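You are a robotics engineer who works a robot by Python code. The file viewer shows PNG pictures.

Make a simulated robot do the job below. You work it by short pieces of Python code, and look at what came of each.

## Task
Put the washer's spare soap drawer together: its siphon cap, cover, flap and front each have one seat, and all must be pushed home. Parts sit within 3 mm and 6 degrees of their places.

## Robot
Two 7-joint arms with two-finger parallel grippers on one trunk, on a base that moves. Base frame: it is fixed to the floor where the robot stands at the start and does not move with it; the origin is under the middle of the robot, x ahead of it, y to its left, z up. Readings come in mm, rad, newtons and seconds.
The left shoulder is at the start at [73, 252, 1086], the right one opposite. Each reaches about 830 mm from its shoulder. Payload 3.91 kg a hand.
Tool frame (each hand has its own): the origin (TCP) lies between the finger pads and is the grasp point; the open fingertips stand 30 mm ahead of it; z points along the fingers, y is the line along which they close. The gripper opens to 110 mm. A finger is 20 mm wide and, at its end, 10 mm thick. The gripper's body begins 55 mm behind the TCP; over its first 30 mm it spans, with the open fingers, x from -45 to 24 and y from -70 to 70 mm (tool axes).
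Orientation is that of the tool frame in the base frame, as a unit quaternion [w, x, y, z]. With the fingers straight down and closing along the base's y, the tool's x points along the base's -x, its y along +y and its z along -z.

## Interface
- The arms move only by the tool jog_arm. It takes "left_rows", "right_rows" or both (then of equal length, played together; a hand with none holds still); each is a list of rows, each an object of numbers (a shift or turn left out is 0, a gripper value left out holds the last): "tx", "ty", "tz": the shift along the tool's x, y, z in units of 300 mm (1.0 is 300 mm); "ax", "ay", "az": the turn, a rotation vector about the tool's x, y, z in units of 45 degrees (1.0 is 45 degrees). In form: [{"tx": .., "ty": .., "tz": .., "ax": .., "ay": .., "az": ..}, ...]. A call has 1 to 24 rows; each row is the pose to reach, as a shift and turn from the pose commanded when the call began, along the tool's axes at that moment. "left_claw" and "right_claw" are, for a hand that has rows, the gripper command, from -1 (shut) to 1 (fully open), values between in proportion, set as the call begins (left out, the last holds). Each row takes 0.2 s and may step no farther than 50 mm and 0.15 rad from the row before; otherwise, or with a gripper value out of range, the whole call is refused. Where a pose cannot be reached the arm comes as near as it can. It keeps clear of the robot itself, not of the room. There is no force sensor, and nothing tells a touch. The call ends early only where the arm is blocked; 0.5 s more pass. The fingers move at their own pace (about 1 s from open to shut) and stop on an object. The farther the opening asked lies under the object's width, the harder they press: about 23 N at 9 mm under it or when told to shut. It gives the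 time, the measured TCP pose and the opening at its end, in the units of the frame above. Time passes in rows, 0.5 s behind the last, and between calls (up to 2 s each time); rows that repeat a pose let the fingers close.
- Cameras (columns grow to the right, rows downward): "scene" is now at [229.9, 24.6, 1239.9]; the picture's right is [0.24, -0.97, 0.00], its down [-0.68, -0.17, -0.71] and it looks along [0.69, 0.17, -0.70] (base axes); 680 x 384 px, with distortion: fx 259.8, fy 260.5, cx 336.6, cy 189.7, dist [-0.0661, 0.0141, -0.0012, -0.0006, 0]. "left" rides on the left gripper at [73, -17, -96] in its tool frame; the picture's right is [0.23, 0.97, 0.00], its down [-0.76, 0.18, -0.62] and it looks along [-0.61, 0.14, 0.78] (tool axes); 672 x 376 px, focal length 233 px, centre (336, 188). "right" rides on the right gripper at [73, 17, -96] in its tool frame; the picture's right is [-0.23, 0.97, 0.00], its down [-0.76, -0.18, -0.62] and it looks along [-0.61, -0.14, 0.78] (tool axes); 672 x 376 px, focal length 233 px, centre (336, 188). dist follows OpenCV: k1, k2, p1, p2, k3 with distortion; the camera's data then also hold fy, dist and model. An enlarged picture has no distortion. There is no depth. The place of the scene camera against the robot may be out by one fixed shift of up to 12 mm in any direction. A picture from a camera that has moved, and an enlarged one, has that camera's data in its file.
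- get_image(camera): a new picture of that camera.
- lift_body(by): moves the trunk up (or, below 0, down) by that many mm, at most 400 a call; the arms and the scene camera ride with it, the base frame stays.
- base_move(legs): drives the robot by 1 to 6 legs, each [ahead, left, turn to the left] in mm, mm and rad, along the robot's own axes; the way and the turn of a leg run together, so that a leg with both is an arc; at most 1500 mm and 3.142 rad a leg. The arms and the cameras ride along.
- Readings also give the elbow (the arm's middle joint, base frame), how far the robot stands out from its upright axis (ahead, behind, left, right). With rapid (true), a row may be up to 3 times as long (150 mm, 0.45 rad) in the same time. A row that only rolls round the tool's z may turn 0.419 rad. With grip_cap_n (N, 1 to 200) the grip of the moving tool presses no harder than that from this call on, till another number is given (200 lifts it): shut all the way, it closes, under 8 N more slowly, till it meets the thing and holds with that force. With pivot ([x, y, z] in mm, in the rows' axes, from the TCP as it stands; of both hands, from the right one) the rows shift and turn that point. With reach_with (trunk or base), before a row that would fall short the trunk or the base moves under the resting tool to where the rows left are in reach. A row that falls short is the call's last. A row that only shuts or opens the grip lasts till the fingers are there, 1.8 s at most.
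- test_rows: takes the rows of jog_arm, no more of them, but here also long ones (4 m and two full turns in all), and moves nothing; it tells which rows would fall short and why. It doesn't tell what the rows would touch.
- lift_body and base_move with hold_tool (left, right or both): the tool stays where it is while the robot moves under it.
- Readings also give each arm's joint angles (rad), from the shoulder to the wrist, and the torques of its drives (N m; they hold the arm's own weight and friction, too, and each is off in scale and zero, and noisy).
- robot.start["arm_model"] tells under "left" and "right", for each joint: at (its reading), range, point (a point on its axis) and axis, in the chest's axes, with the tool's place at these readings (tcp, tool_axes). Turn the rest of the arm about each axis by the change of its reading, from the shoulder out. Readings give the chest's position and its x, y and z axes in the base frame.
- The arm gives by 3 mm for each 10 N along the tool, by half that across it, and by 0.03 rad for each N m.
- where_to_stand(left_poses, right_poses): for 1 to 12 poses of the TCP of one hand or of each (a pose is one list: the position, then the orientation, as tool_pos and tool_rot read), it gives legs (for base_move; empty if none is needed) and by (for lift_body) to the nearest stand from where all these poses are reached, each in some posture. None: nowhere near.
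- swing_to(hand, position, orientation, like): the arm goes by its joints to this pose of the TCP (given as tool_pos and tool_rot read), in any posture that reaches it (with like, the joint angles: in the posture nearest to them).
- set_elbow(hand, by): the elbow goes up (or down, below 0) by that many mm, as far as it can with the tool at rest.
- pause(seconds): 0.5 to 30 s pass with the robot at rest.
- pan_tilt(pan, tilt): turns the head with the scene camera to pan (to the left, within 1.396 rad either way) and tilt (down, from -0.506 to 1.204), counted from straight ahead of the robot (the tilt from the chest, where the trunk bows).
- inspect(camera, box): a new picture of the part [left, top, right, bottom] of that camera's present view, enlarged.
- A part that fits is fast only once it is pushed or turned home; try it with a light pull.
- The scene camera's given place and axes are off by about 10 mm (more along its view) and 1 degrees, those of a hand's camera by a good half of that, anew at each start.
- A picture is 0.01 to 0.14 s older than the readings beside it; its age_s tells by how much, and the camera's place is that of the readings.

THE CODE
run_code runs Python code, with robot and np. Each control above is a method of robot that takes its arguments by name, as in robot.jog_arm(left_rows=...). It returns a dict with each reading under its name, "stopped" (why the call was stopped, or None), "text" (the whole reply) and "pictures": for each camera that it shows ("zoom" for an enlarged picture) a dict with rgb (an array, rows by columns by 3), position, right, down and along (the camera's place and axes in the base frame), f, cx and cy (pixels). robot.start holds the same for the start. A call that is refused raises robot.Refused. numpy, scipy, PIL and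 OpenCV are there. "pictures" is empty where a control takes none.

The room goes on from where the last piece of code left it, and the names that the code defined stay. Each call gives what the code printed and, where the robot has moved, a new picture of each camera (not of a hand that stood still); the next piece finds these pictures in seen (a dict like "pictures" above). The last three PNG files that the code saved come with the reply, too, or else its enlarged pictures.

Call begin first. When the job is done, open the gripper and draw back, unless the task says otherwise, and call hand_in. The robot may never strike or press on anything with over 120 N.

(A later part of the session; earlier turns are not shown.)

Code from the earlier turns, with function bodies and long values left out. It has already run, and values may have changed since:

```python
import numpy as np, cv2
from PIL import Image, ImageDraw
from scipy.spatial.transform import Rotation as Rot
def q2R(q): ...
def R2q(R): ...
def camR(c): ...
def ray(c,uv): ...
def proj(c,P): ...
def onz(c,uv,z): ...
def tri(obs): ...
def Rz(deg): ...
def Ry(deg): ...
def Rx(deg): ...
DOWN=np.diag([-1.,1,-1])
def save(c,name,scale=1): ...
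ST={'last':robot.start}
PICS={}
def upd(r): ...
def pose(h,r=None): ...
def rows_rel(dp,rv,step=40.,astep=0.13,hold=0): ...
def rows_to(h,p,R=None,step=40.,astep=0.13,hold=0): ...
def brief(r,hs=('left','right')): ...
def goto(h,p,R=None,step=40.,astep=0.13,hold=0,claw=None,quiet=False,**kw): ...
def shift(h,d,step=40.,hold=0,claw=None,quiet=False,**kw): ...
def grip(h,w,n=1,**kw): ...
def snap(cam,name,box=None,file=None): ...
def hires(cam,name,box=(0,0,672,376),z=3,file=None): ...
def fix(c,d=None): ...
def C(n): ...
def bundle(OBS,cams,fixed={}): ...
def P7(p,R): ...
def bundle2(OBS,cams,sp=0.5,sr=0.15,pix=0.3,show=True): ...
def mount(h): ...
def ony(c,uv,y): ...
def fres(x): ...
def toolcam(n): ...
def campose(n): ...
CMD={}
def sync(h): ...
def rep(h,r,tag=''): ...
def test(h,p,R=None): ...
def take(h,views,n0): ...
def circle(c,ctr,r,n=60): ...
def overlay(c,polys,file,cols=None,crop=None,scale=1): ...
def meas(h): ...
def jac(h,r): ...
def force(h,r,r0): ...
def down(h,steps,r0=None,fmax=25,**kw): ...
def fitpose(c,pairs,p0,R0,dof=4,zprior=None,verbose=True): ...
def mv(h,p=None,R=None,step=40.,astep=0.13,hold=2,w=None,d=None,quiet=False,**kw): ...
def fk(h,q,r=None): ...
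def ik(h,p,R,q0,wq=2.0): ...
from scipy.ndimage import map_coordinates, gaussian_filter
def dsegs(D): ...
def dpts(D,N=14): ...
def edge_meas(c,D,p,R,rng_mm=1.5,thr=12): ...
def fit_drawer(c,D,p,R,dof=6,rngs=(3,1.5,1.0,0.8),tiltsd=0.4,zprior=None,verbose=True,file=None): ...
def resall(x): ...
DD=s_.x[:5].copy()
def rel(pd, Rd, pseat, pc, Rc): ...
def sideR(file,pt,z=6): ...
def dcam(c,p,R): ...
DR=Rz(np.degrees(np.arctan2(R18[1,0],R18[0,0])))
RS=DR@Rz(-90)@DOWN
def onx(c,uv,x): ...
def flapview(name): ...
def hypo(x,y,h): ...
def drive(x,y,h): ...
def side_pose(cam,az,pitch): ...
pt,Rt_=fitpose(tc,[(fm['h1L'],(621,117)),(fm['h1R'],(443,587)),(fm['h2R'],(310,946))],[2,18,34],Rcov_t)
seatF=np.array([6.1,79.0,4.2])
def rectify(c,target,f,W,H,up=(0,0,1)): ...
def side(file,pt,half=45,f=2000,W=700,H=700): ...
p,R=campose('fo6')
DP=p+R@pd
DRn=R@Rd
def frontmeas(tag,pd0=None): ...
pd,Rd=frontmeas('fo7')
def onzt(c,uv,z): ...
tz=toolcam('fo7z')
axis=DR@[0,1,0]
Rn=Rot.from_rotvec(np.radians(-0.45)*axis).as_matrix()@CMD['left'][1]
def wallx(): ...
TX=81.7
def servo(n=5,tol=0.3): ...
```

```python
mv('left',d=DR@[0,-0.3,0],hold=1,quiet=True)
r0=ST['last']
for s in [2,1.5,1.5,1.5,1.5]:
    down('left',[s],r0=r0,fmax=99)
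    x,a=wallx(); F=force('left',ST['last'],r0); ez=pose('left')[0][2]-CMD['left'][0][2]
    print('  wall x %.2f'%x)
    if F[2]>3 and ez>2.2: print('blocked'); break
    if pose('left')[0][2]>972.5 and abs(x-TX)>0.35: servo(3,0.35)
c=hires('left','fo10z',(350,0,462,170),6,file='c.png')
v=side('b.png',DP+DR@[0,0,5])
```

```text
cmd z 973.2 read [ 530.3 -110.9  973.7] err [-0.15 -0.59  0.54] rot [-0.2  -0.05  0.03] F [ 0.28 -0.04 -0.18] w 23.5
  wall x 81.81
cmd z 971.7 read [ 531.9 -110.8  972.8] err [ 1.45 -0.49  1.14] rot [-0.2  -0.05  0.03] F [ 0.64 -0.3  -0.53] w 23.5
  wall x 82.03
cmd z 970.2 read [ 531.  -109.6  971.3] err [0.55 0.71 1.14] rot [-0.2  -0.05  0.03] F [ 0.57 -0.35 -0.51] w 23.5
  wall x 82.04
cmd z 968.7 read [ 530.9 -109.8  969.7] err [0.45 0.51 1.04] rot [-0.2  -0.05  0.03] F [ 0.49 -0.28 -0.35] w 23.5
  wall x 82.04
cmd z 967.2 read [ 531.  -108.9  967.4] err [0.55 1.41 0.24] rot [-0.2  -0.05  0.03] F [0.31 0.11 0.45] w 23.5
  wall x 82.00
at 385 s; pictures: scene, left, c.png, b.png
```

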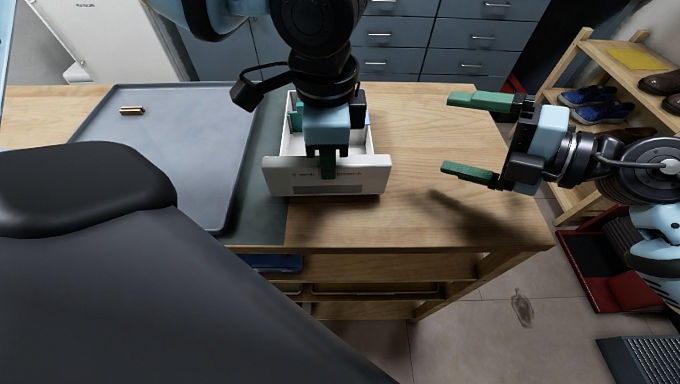

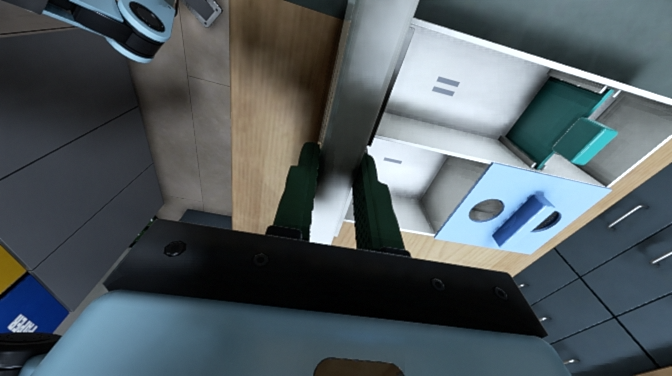

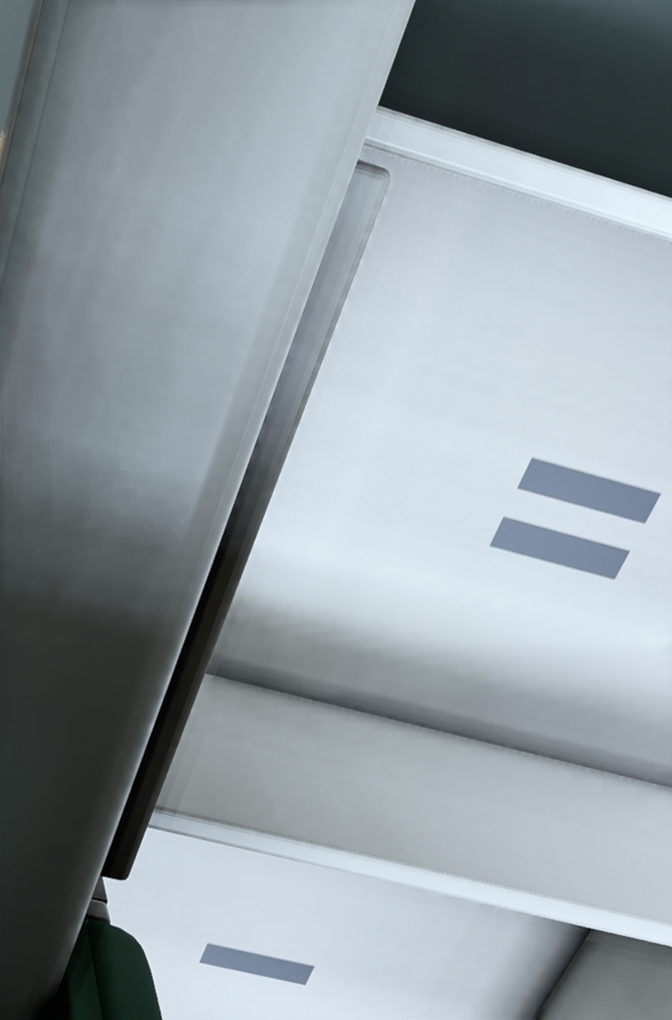

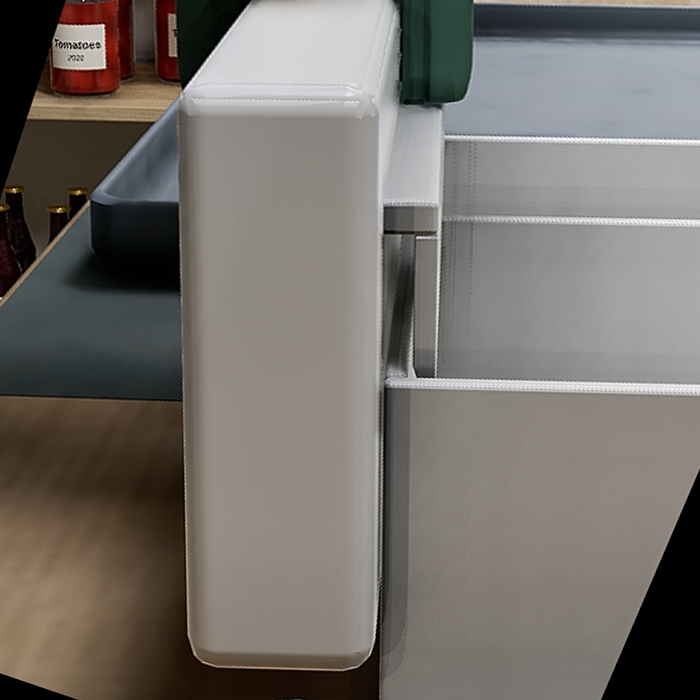

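```python
down('left',[3,3,3,3,2,2,2,2,2],r0=r0,fmax=6)
v=side('b.png',DP+DR@[0,0,-15])
snap('scene','s32',[250,130,410,220],'a.png');
```

```text
cmd z 964.2 read [ 530.5 -111.1  966.5] err [ 0.05 -0.79  2.34] rot [-0.2  -0.05  0.03] F [0.12 0.17 1.19] w 23.5
cmd z 961.2 read [ 531.4 -110.5  962.2] err [ 0.95 -0.19  1.04] rot [-0.2  -0.05  0.03] F [0.44 0.03 0.26] w 23.5
cmd z 958.2 read [ 531.6 -110.5  959.5] err [ 1.15 -0.19  1.34] rot [-0.28  0.02 -0.06] F [ 0.56 -0.27 -0.16] w 23.5
cmd z 955.2 read [ 531.4 -110.1  955.2] err [0.95 0.21 0.04] rot [-0.27 -0.14  0.12] F [ 0.65 -0.21 -0.38] w 23.5
cmd z 953.2 read [ 531.4 -110.2  952.2] err [ 0.95  0.11 -0.96] rot [-0.27 -0.14  0.12] F [ 0.42 -0.05  0.39] w 23.5
cmd z 951.2 read [ 532.5 -109.4  951.8] err [2.05 0.91 0.64] rot [-0.27 -0.14  0.12] F [ 0.86 -1.05 -1.99] w 23.5
cmd z 949.2 read [ 533.  -110.3  950.6] err [2.55 0.01 1.44] rot [-0.14  0.19  0.03] F [-0.52 -0.42 -0.47] w 23.5
cmd z 947.2 read [ 533.  -110.3  950.5] err [2.55 0.01 3.34] rot [-0.12  0.03  0.03] F [0.29 1.24 6.2 ] w 23.5
force limit
at 390 s; pictures: scene, left, b.png, a.png
```

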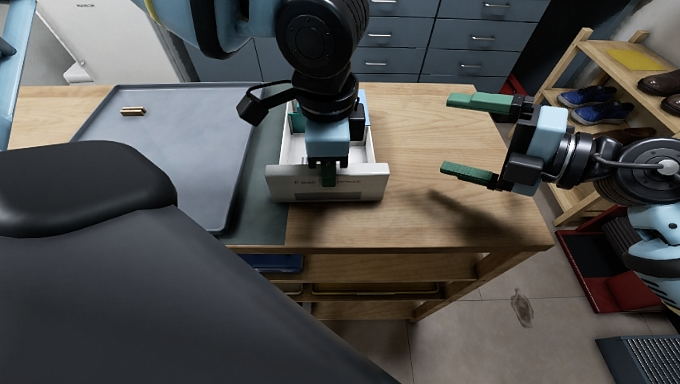

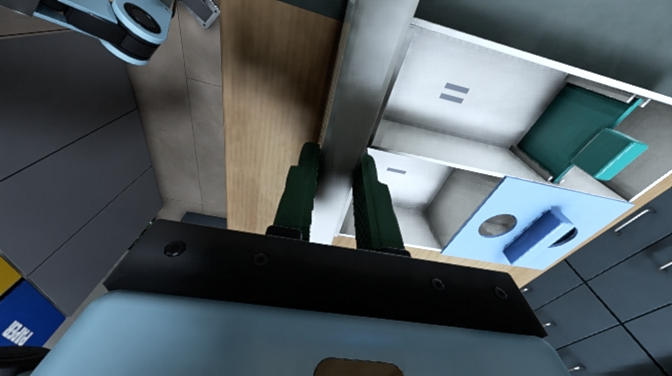

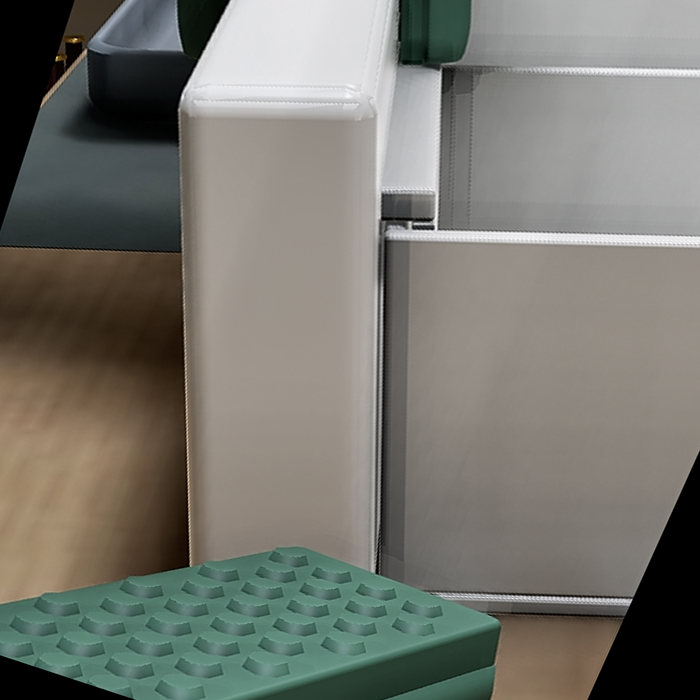

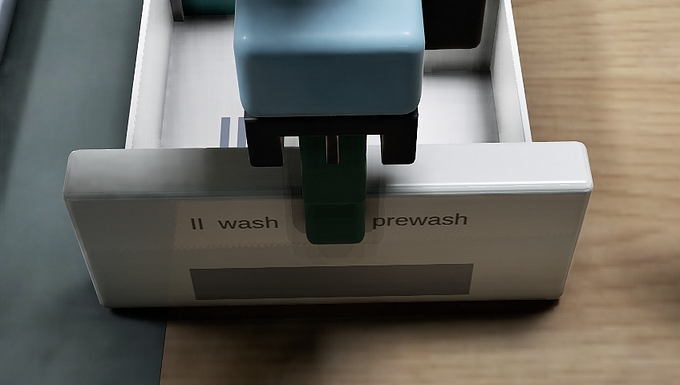

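```python
down('left',[2,2,2,2,1.5,1.5,1.5],r0=r0,fmax=22)
r=upd(robot.pause(seconds=1.0))
v0=side('a.png',DP+DR@[0,0,-15])
zc=pose('left')[0][2]; z=CMD['left'][0][2]
down('left',[-(zc-1.0-z)/2]*2,r0=r0,fmax=99)
v1=side('b.png',DP+DR@[0,0,-15])
down('left',[-2,-2],r0=r0,fmax=99)
v2=side('c.png',DP+DR@[0,0,-15])
```

```text
cmd z 945.2 read [ 533.  -110.3  950.5] err [2.55 0.01 5.34] rot [-0.12  0.03  0.03] F [0.61 1.01 6.85] w 23.5
cmd z 943.2 read [ 532.9 -110.3  950.5] err [2.45 0.01 7.34] rot [-0.12  0.03  0.03] F [ 0.58  1.85 10.85] w 23.5
cmd z 941.2 read [ 532.7 -110.3  950.5] err [2.25 0.01 9.34] rot [-0.11 -0.13  0.03] F [ 0.12  3.39 16.1 ] w 23.5
cmd z 939.2 read [ 532.5 -110.4  950.4] err [ 2.05 -0.09 11.24] rot [ 0.07 -0.28  0.03] F [ 0.14  4.23 20.08] w 23.5
cmd z 937.7 read [ 532.1 -111.3  948.6] err [ 1.65 -0.99 10.94] rot [-0.17 -0.38  0.03] F [ 0.34  4.55 21.66] w 23.5
cmd z 936.2 read [ 531.7 -111.4  948.5] err [ 1.25 -1.09 12.34] rot [-0.32 -0.55  0.03] F [ 0.11  5.48 26.39] w 23.5
force limit
cmd z 941.8 read [ 532.  -110.   949.7] err [1.55 0.31 7.87] rot [-0.36 -0.07  0.03] F [-1.41  3.39 15.57] w 23.3
cmd z 947.5 read [ 532.  -110.   949.7] err [1.55 0.31 2.2 ] rot [-0.36 -0.07  0.03] F [ 0.43 -1.32  3.78] w 23.3
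cmd z 949.5 read [ 531.7 -110.4  950. ] err [ 1.25 -0.09  0.5 ] rot [-0.36 -0.07 -0.13] F [0.31 0.04 0.5 ] w 23.3
cmd z 951.5 read [ 531.9 -110.   951.2] err [ 1.45  0.31 -0.3 ] rot [-0.39  0.25  0.03] F [ 0.26 -1.41 -4.6 ] w 23.3
at 397 s; pictures: scene, a.png, b.png, c.png
```

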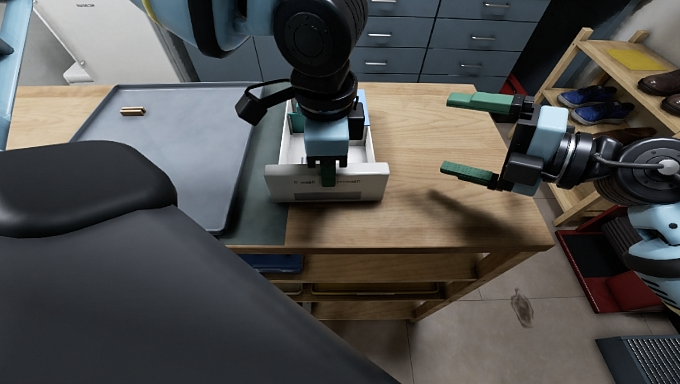

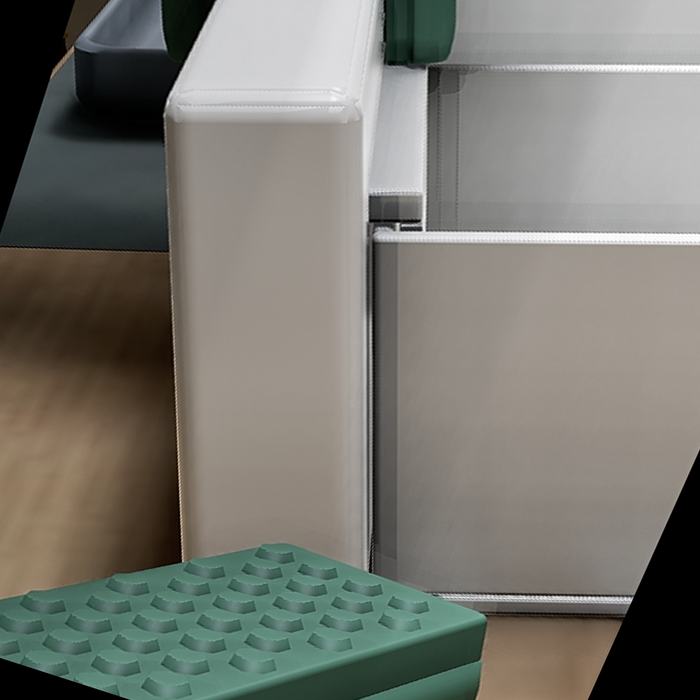

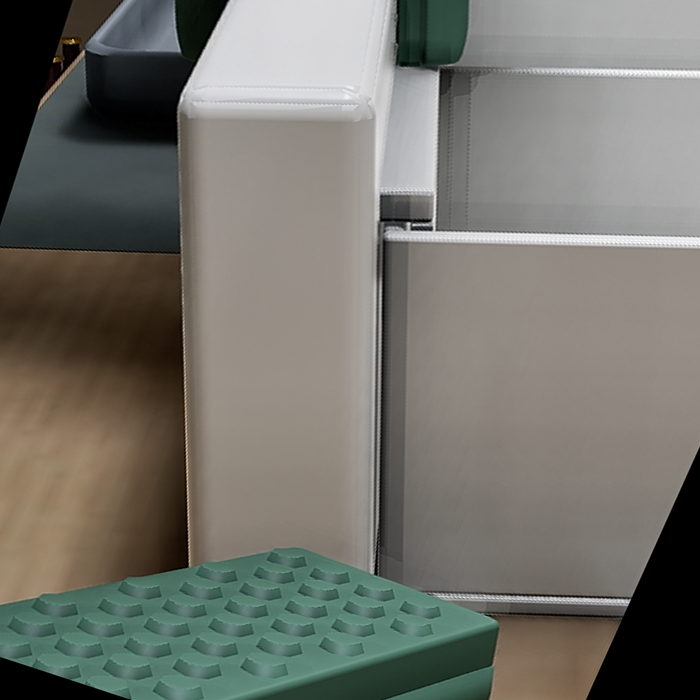

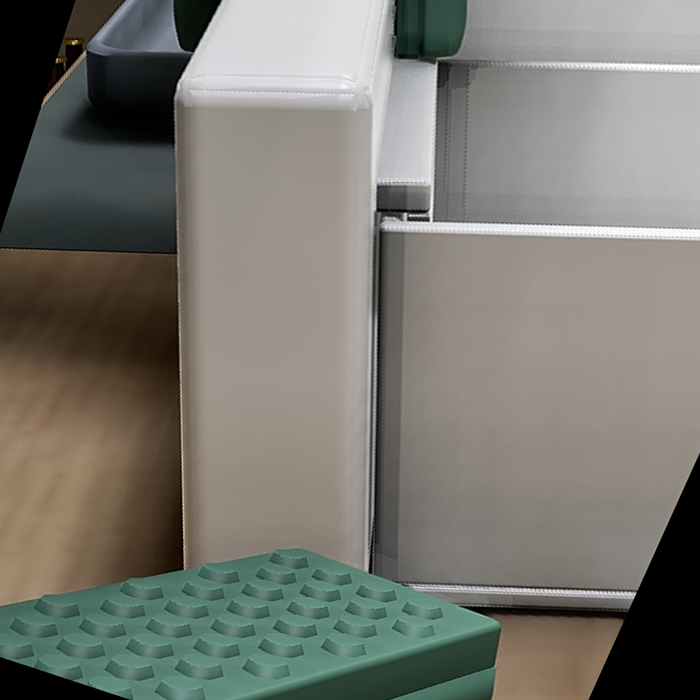

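```python
down('left',[1.5,1.5,1.5],r0=r0,fmax=3)
mv('left',w=50,hold=4)
mv('left',d=[0,0,50],step=15)
v=side('a.png',DP+DR@[0,0,-15])
c0=DP+DR@[60,79,0]
mv('left',[c0[0],c0[1],1030],RS,w=110,hold=3)
c=hires('left','fin1',(150,0,640,250),3)
c=C('fin1'); pD,RDr,M=fit_drawer(c,DD,DP,DR,tiltsd=0.15,file='b.png')
print(ST['last']['left_joint angles'])
```

```text
cmd z 950.0 read [ 531.7 -110.4  950.4] err [ 1.25 -0.09  0.4 ] rot [-0.3   0.18  0.03] F [-0.51 -0.53 -1.77] w 23.3
cmd z 948.5 read [ 531.8 -110.5  950.2] err [ 1.35 -0.19  1.7 ] rot [-0.28  0.02  0.19] F [ 0.72 -0.97  1.31] w 23.3
cmd z 947.0 read [ 531.8 -110.5  950.2] err [ 1.35 -0.19  3.2 ] rot [-0.21  0.11  0.12] F [0.77 0.09 4.58] w 23.3
force limit
left cmd [ 530.45 -110.31  947.  ] read-cmd [ 2.15 -0.69  0.4 ] [0.2  0.06 0.03] w 50.3 
left cmd [ 530.45 -110.31  997.  ] read-cmd [ 2.45 -0.79  0.5 ] [ 0.04  0.05 -0.13] w 50.3 
left cmd [ 599.19  -96.81 1030.  ] read-cmd [0.81 0.61 0.  ] [-0.01  0.16  0.03] w 110.0 
drawer fit: n 84 med|e| 0.1 p [ 553.13 -184.4   914.36] rot vs start [-0.03  0.01 -0.01]
[-0.382, 2.262, 1.08, 1.97, 1.976, -1.468, 0.04]
at 403 s; pictures: scene, left, a.png, b.png
```

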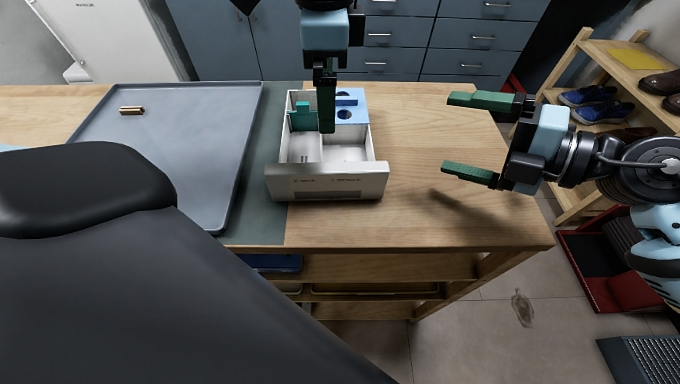

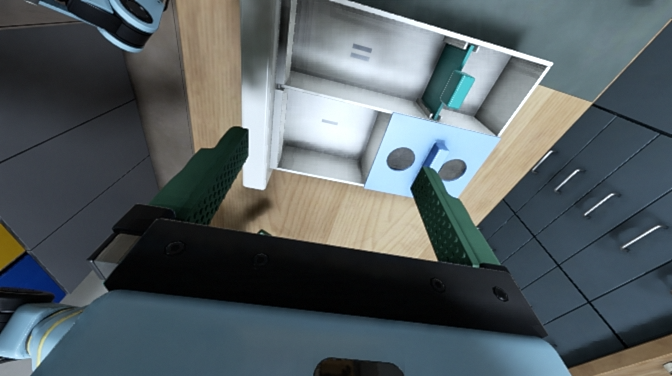

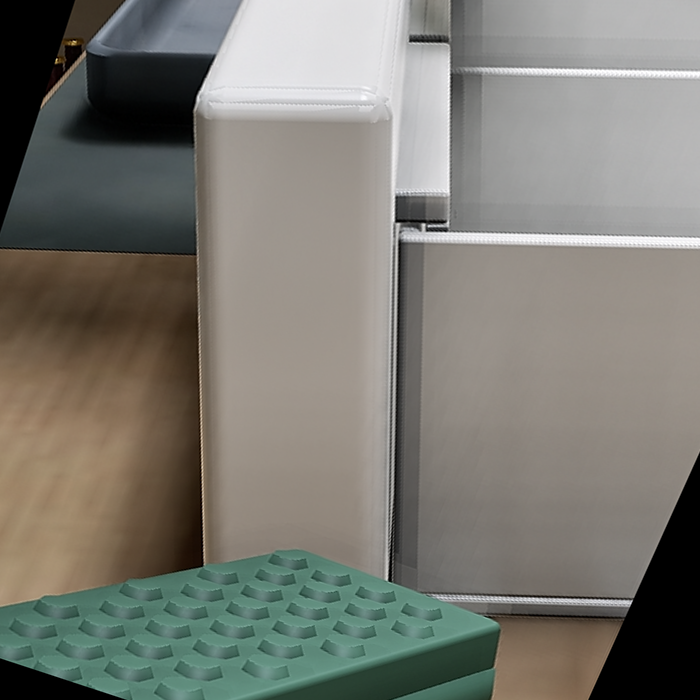

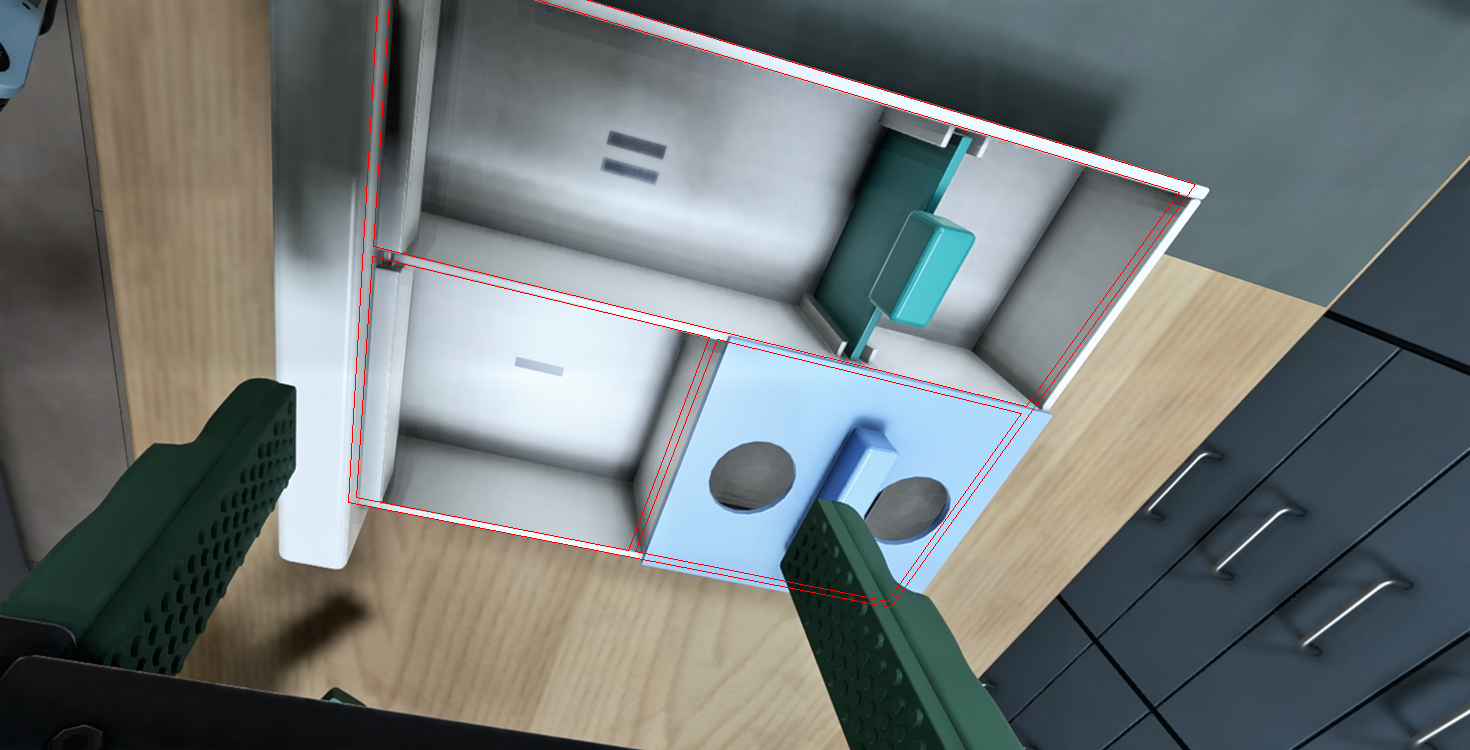

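```python
c=C('fin1')
pD,RDr=fitpose(c,[((217.3,158,0),(1210,189)),((105.7,0,2.5),(641,563)),((105.7,90.8,2.5),(728,341)),((217.3,90.8,2.5),(1052,414))],DP,DR)
pD,RDr,M=fit_drawer(c,DD,pD,RDr,rngs=(1.5,1,0.8),tiltsd=0.15)
DP=pD.copy(); DR=Rz(np.degrees(np.arctan2(RDr[1,0],RDr[0,0]))); RS=DR@Rz(-90)@DOWN
kn=DP+DR@[148.4,123,0]
mv('left',[kn[0]-0.8,kn[1]-0.8,990],RS,w=24,hold=4)
mv('left',[kn[0]-0.8,kn[1]-0.8,970],step=10)
c=hires('left','w0',(280,70,392,170),6,file='a.png')
```

```text
fit [ 559.17 -185.35  914.  ] rot [0.51] res px [-0.6 -0.3  0.4  1.8  0.6 -1.7 -0.2  0.6]
drawer fit: n 93 med|e| 0.14 p [ 556.79 -183.42  914.7 ] rot vs start [ 0.01 -0.04 -0.65]
left cmd [681.68 -38.09 990.  ] read-cmd [0.92 0.79 0.5 ] [ 0.01 -0.16  0.08] w 24.5 
left cmd [681.68 -38.09 970.  ] read-cmd [ 2.22 -1.21  2.  ] [ 0.09 -0.07  0.08] w 24.5
at 405 s; pictures: scene, left, a.png
```

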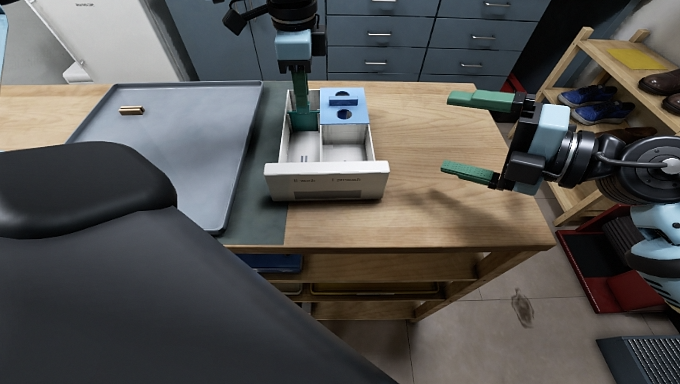

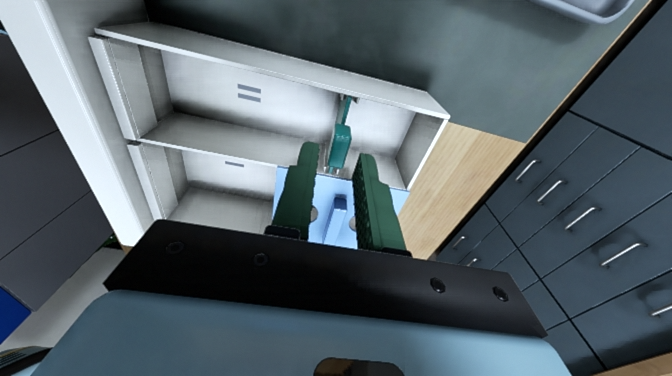

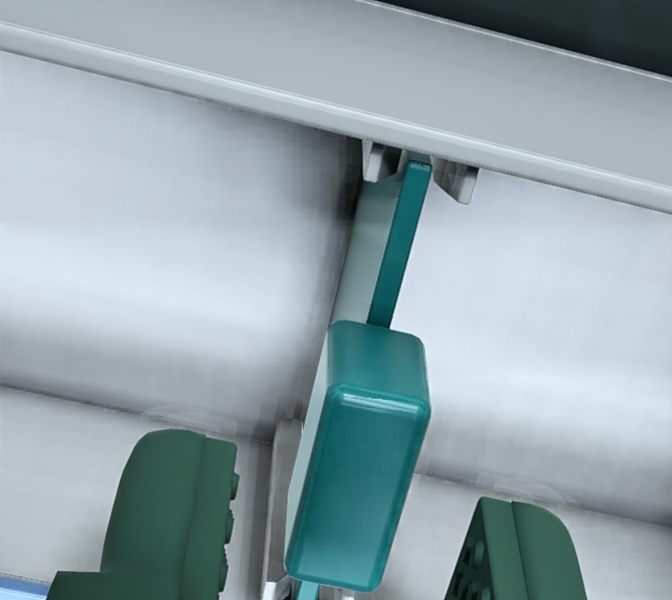

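```python
mv('left',d=[0,0,-20],step=10)
ims=[]
def wshot(): 
    c=hires('left','_ww',(280,85,392,185),6); ims.append(c['rgb'][:,180:600])
wshot()
for s in [4,2,1.5]: mv('left',d=DR@[s,0,0],step=2,hold=1,quiet=True)
wshot()
for s in [-7.5,-4,-2,-1.5]: mv('left',d=DR@[s,0,0],step=2,hold=1,quiet=True)
wshot()
mv('left',d=DR@[7.5,0,0],step=3)
Image.fromarray(np.hstack(ims)).save('a.png')
```

```text
left cmd [681.68 -38.09 950.  ] read-cmd [ 0.82 -1.21 -0.4 ] [ 0.01 -0.16  0.01] w 24.5 
left cmd [681.68 -38.09 950.  ] read-cmd [ 1.02 -0.81  1.2 ] [-0.07 -0.09  0.01] w 24.6
at 413 s; pictures: scene, left, a.png
```

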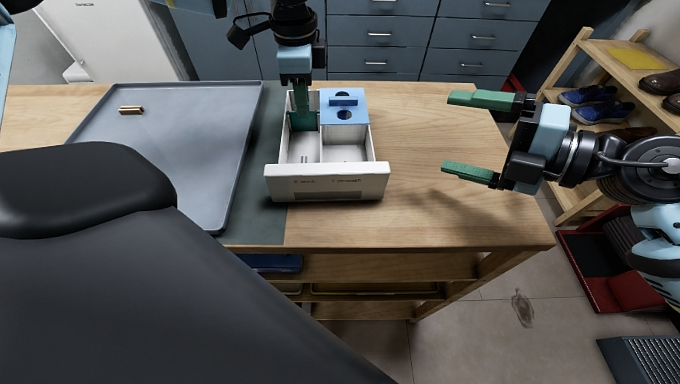

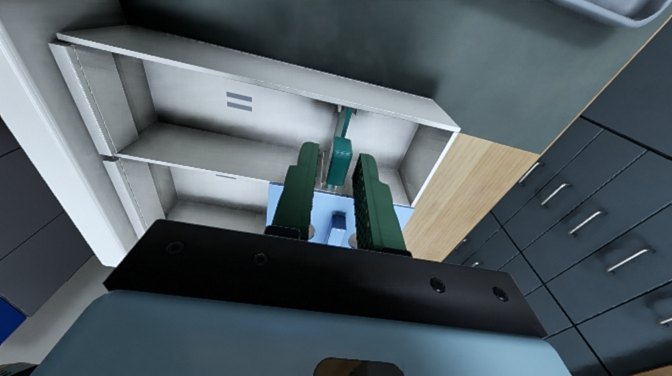

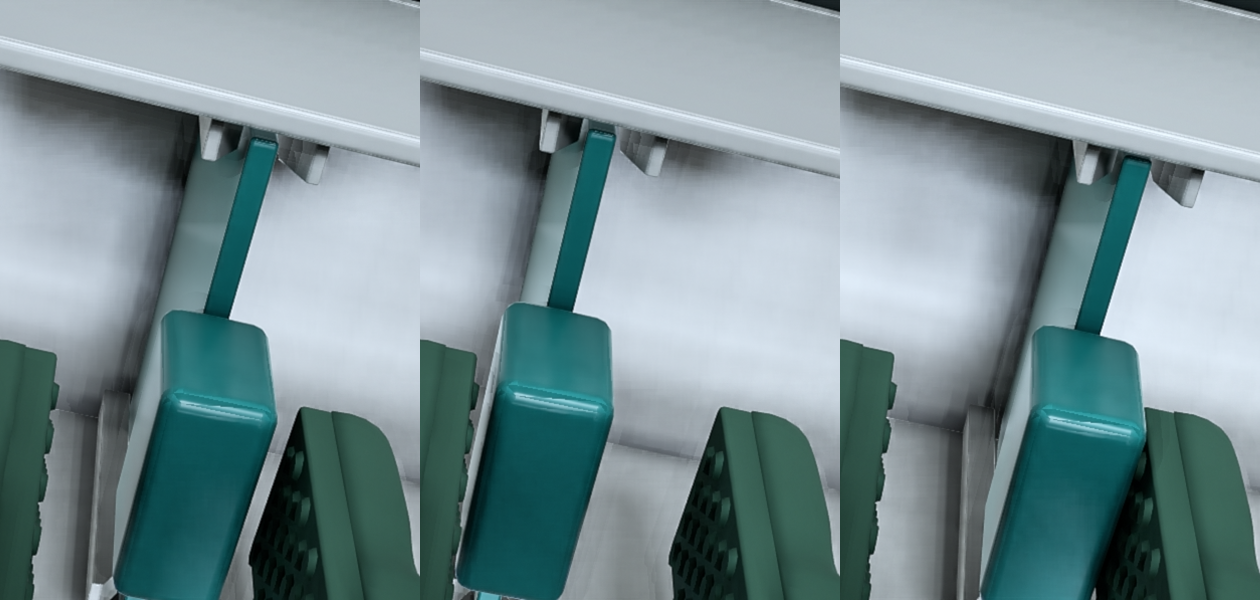

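```python
ims=[]
for s in [5,2.5,1.5,1]: mv('left',d=DR@[s,0,0],step=2,hold=1,quiet=True)
wshot()
for s in [-10,-5,-2.5,-1.5]: mv('left',d=DR@[s,0,0],step=2,hold=1,quiet=True)
wshot()
mv('left',d=DR@[9,0,0],step=3)
wshot()
Image.fromarray(np.hstack(ims)).save('a.png')
Image.fromarray(np.hstack([im[80:240,100:380] for im in ims])).resize((1680,320),Image.BICUBIC).save('b.png')
```

```text
left cmd [681.68 -38.09 950.  ] read-cmd [0.22 0.79 0.3 ] [-0.07 -0.09  0.01] w 24.7
at 420 s; pictures: scene, a.png, b.png
```

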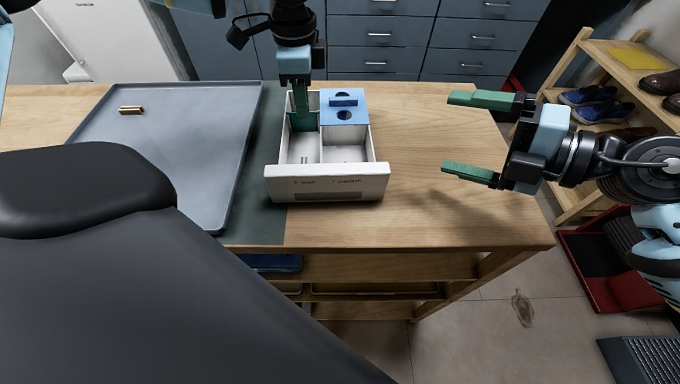

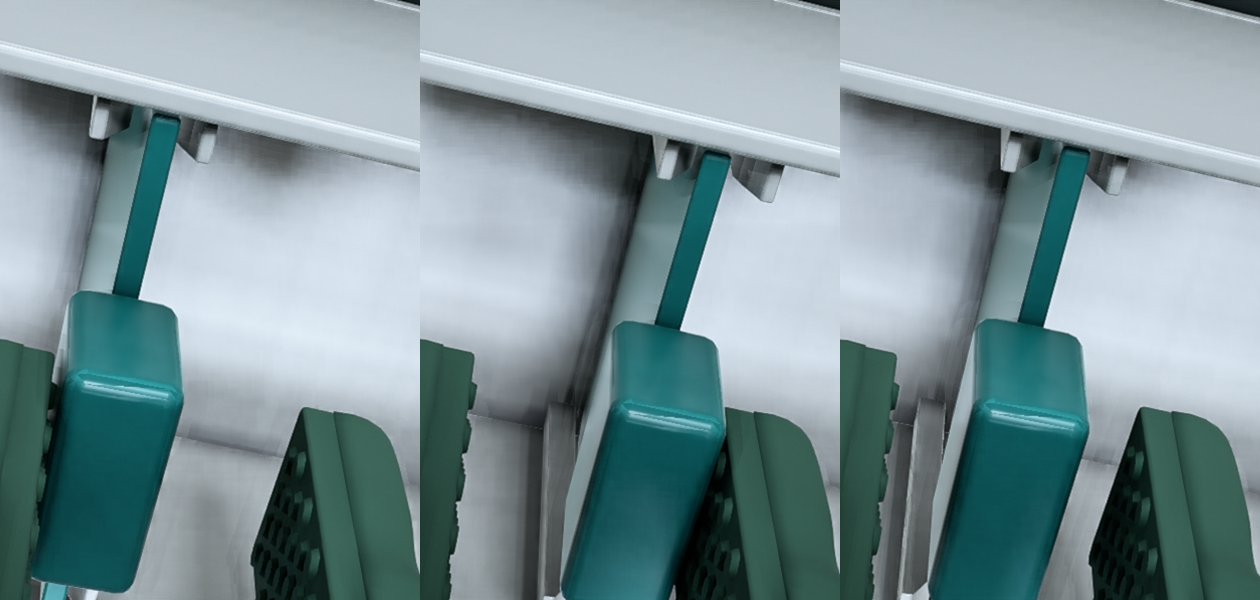

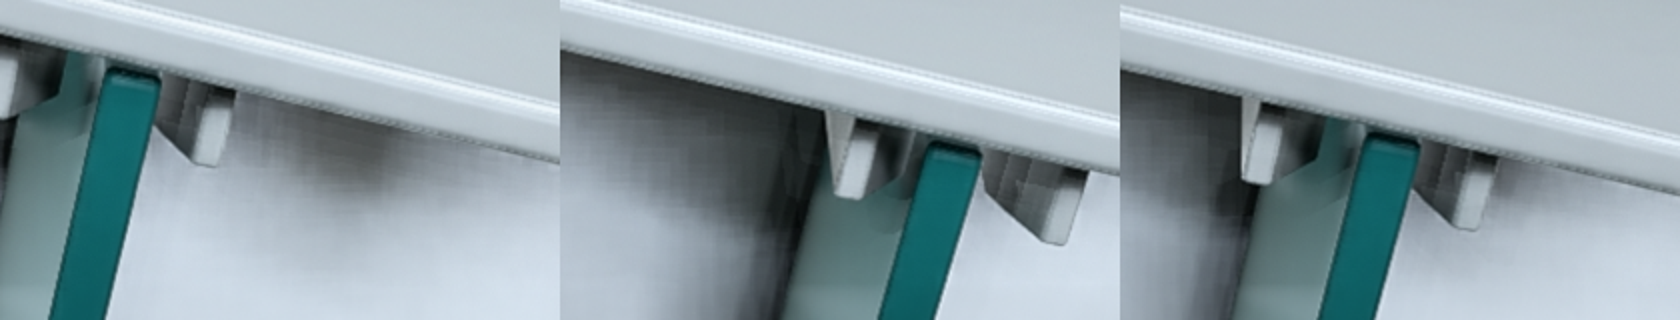

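```python
mv('left',d=[0,0,-5.5],step=3)
mv('left',w=0,hold=6,grip_cap_n=200)
r0=down('left',[-1.5,1.5],fmax=99)
down('left',[2,2,2,2,2,2,1.5],r0=r0,fmax=21)
r=upd(robot.pause(seconds=3.0))
zc=pose('left')[0][2]; z=CMD['left'][0][2]
down('left',[-(zc-1.0-z)/2]*2,r0=r0,fmax=99)
def flapview(name):
    snap('scene','_t'); uv=proj(C('_t'),DP+DR@[148.4,123,-15]+[-9,-7,12])[0]
    return snap('scene',name,[uv[0]-22,uv[1]-22,uv[0]+22,uv[1]+22])
flapview('t0')
mv('left',w=0,hold=5,grip_cap_n=1)
flapview('t1')
down('left',[-1.5,-1.5,-2],r0=r0,fmax=99)
flapview('t2')
Image.fromarray(np.hstack([PICS[k]['rgb'][:,130:550] for k in ['t0','t1','t2']])).save('a.png')
```

```text
left cmd [681.68 -38.09 944.5 ] read-cmd [0.12 0.59 1.4 ] [ 0.01 -0.16  0.01] w 24.7 
left cmd [681.68 -38.09 944.5 ] read-cmd [0.12 0.59 1.4 ] [ 0.01 -0.16  0.01] w 10.9 
cmd z 946.0 read [681.7 -38.1 947.1] err [ 0.02 -0.01  1.1 ] rot [ 0.   -0.    0.17] F [-0. -0. -0.] w 10.9
cmd z 944.5 read [682.3 -37.4 946. ] err [0.62 0.69 1.5 ] rot [-0.06 -0.25  0.17] F [ 0.32 -0.31  0.33] w 10.9
cmd z 942.5 read [682.5 -37.4 946. ] err [0.82 0.69 3.5 ] rot [-0.07 -0.09  0.17] F [0.1  0.88 4.43] w 10.9
cmd z 940.5 read [682.3 -37.4 946. ] err [0.62 0.69 5.5 ] rot [-0.06 -0.25  0.17] F [-0.1   0.83  5.5 ] w 10.9
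cmd z 938.5 read [682.5 -37.4 945.9] err [0.82 0.69 7.4 ] rot [-0.06 -0.25  0.17] F [-0.86  2.64 11.88] w 10.9
cmd z 936.5 read [682.4 -37.5 945.8] err [0.72 0.59 9.3 ] rot [-0.13 -0.34  0.17] F [-0.89  3.51 15.29] w 10.9
cmd z 934.5 read [682.6 -37.4 945.8] err [ 0.92  0.69 11.3 ] rot [-0.13 -0.34  0.17] F [-2.18  3.36 17.55] w 10.9
cmd z 932.5 read [682.6 -37.5 945.8] err [ 0.92  0.59 13.3 ] rot [-0.13 -0.34  0.17] F [-3.01  4.47 21.26] w 10.9
force limit
cmd z 938.6 read [682.8 -37.5 945.8] err [1.12 0.59 7.2 ] rot [-0.13 -0.34  0.17] F [-0.67  2.22 10.34] w 10.9
cmd z 944.7 read [683.3 -38.3 945. ] err [ 1.62 -0.21  0.3 ] rot [-0.07 -0.09  0.17] F [ 0.6  -0.59 -0.57] w 10.9
left cmd [681.68 -38.09 944.7 ] read-cmd [ 1.52 -0.21  0.7 ] [-0.07 -0.09  0.17] w 12.0 
cmd z 946.2 read [683.2 -38.4 946.7] err [ 1.52 -0.31  0.5 ] rot [-0.07 -0.09  0.17] F [ 0.92 -0.77 -1.12] w 12.0
cmd z 947.7 read [683.3 -39.7 946.7] err [ 1.62 -1.61 -1.  ] rot [-0.07 -0.09  0.17] F [ 0.8  -0.46 -0.79] w 12.0
cmd z 949.7 read [683.7 -38.9 950.1] err [ 2.02 -0.81  0.4 ] rot [-0.07 -0.09  0.17] F [ 1.12 -0.8  -1.28] w 12.0
at 435 s; pictures: scene, left, a.png
```

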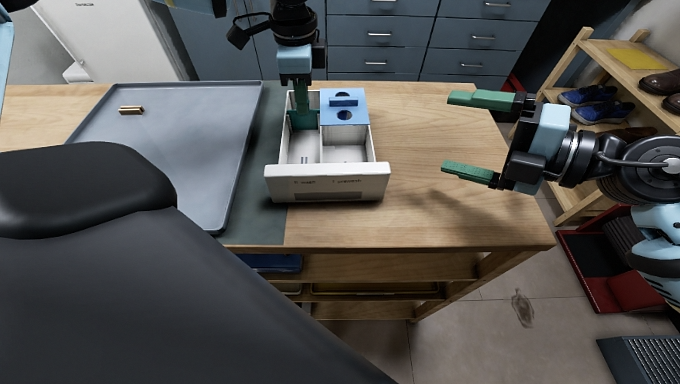

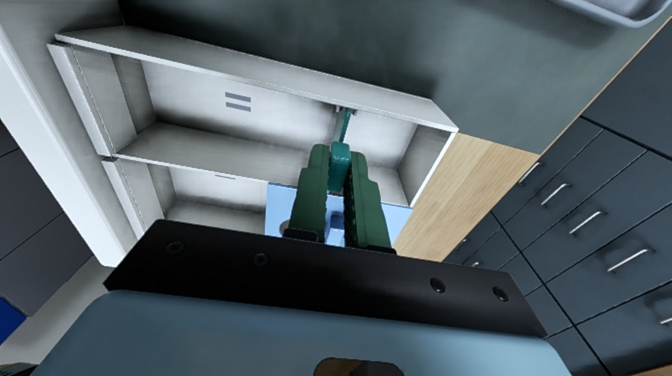

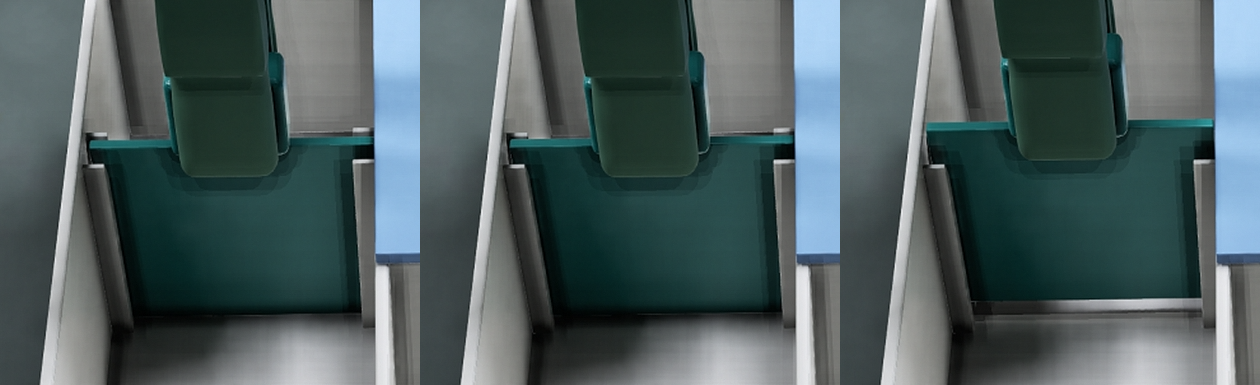

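```python
mv('left',w=0,hold=4,grip_cap_n=200)
down('left',[2,2,2,2,2,2,2,2,1.5],r0=r0,fmax=20)
r=upd(robot.pause(seconds=1.0))
zc=pose('left')[0][2]; z=CMD['left'][0][2]
down('left',[-(zc-2.0-z)/2]*2,r0=r0,fmax=99)
mv('left',w=36,hold=4)
mv('left',d=[0,0,45],step=15)
c0=DP+DR@[95,120,0]
mv('left',[c0[0],c0[1],1040],RS,w=110,hold=3)
c=hires('left','fin2',(140,0,600,250),3)
c=C('fin2'); pD,RDr,M=fit_drawer(c,DD,DP,DR,tiltsd=0.15); save(c,'a.png')
flapview('t0'); save(PICS['t0'],'b.png')
v=side('c.png',DP+DR@[95,20,-10],half=85,f=1000,W=1000,H=520)
```

```text
left cmd [681.68 -38.09 949.7 ] read-cmd [ 2.02 -0.81  0.5 ] [-0.07 -0.09  0.17] w 10.9 
cmd z 947.7 read [683.7 -38.3 948.8] err [ 2.02 -0.21  1.1 ] rot [-0.07 -0.09  0.17] F [ 0.62 -0.14 -0.01] w 10.9
cmd z 945.7 read [681.9 -37.7 947. ] err [0.22 0.39 1.3 ] rot [-0.07 -0.09  0.17] F [ 0.41 -0.03  0.33] w 10.9
cmd z 943.7 read [683.1 -38.1 945.4] err [ 1.42 -0.01  1.7 ] rot [-0.18  0.15  0.17] F [-1.58 -0.15  1.13] w 10.9
cmd z 941.7 read [682.8 -38.2 945.3] err [ 1.12 -0.11  3.6 ] rot [-0.13 -0.34  0.17] F [0.02 0.1  4.71] w 10.9
cmd z 939.7 read [682.7 -38.3 945.3] err [ 1.02 -0.21  5.6 ] rot [-0.05 -0.41  0.17] F [-0.03  1.11  8.6 ] w 10.9
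cmd z 937.7 read [682.6 -38.3 945.2] err [ 0.92 -0.21  7.5 ] rot [-0.05 -0.41  0.01] F [-0.34  2.18 12.24] w 10.9
cmd z 935.7 read [682.3 -37.6 945.6] err [0.62 0.49 9.9 ] rot [-0.05 -0.41  0.01] F [-0.66  3.   15.8 ] w 10.9
cmd z 933.7 read [682.6 -37.6 945.6] err [ 0.92  0.49 11.9 ] rot [-0.06 -0.25  0.17] F [-3.54  4.51 20.67] w 10.9
force limit
cmd z 938.6 read [682.7 -37.6 945.6] err [1.02 0.49 7.  ] rot [-0.06 -0.25  0.17] F [-1.04  2.23 10.84] w 10.9
cmd z 943.5 read [682.3 -37.4 945.6] err [0.62 0.69 2.1 ] rot [-0.06 -0.25  0.01] F [ 0.84 -0.8   1.63] w 10.9
left cmd [681.68 -38.09 943.5 ] read-cmd [1.52 1.29 0.8 ] [-0.06 -0.25  0.01] w 35.7 
left cmd [681.68 -38.09 988.5 ] read-cmd [ 1.42 -0.31 -0.5 ] [-0.06 -0.25  0.01] w 35.7 
left cmd [ 630.34  -49.19 1040.  ] read-cmd [ 1.36  0.39 -1.1 ] [-0.24 -0.1   0.17] w 109.7 
drawer fit: n 108 med|e| 0.09 p [ 557.01 -184.57  913.72] rot vs start [-0.85  0.03  0.39]
at 446 s; pictures: scene, left, a.png, b.png, c.png
```

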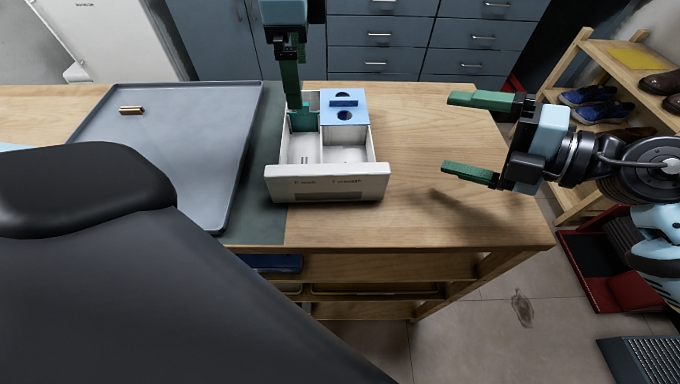

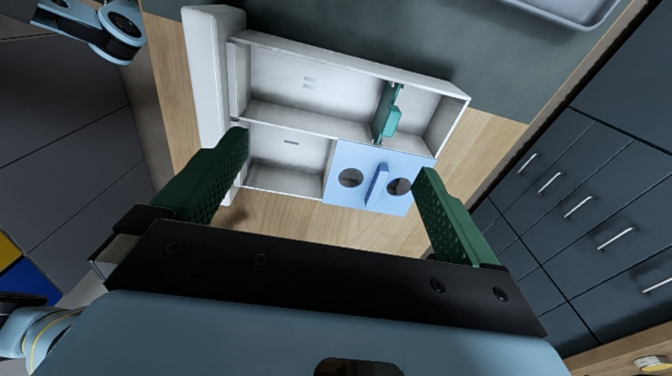

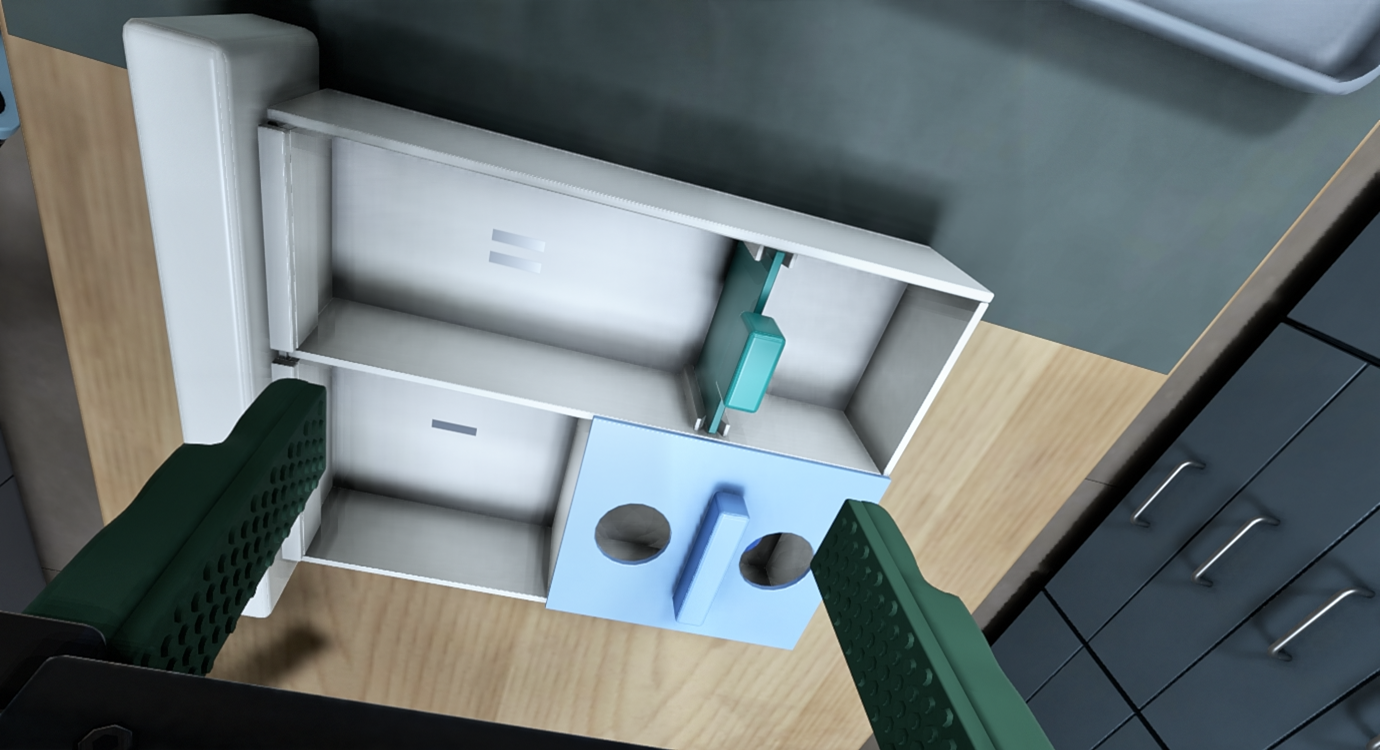

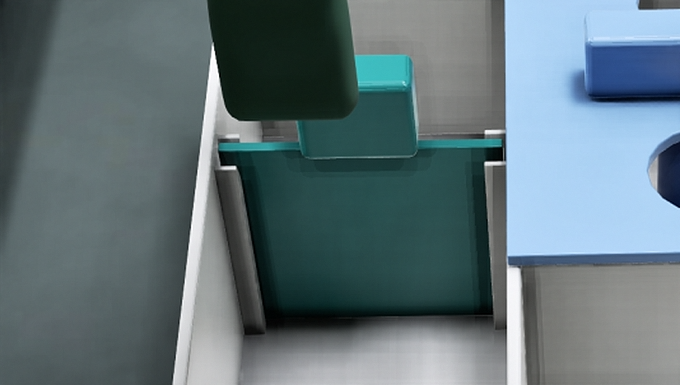

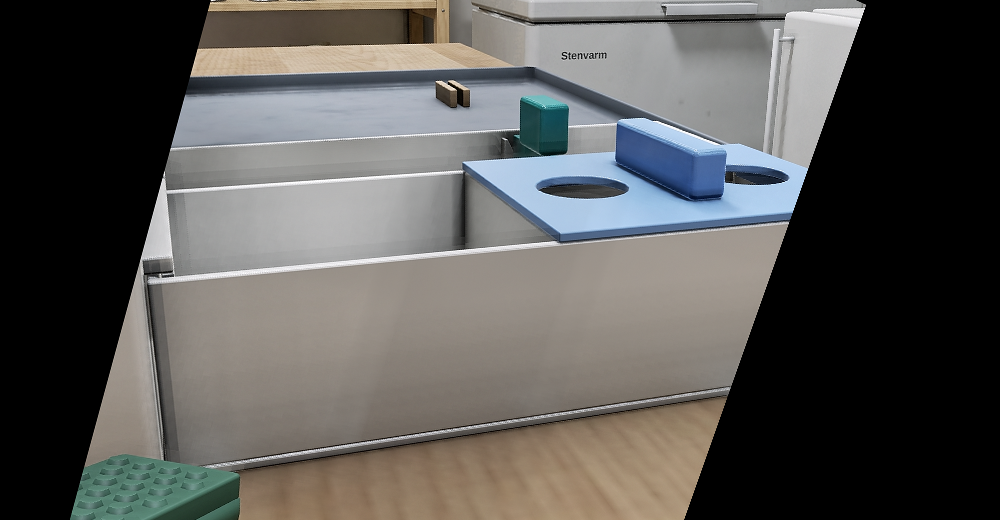

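```python
mv('right',d=[-40,-60,80])
mv('left',[610,40,1075],RS)
snap('scene','last',[240,70,420,215],'a.png')
print(ST['last']['left_grip_width'],ST['last']['right_grip_width'])
```

```text
right cmd [ 534.47 -363.87 1065.83] read-cmd [ 0.73  0.97 -1.03] [-0.08 -0.06  0.05] w 109.8 
left cmd [ 610.   40. 1075.] read-cmd [ 2.5 -1.9  1.1] [-0.24 -0.1   0.17] w 109.7 
109.7 109.8
at 449 s; pictures: scene, right, left, a.png
```

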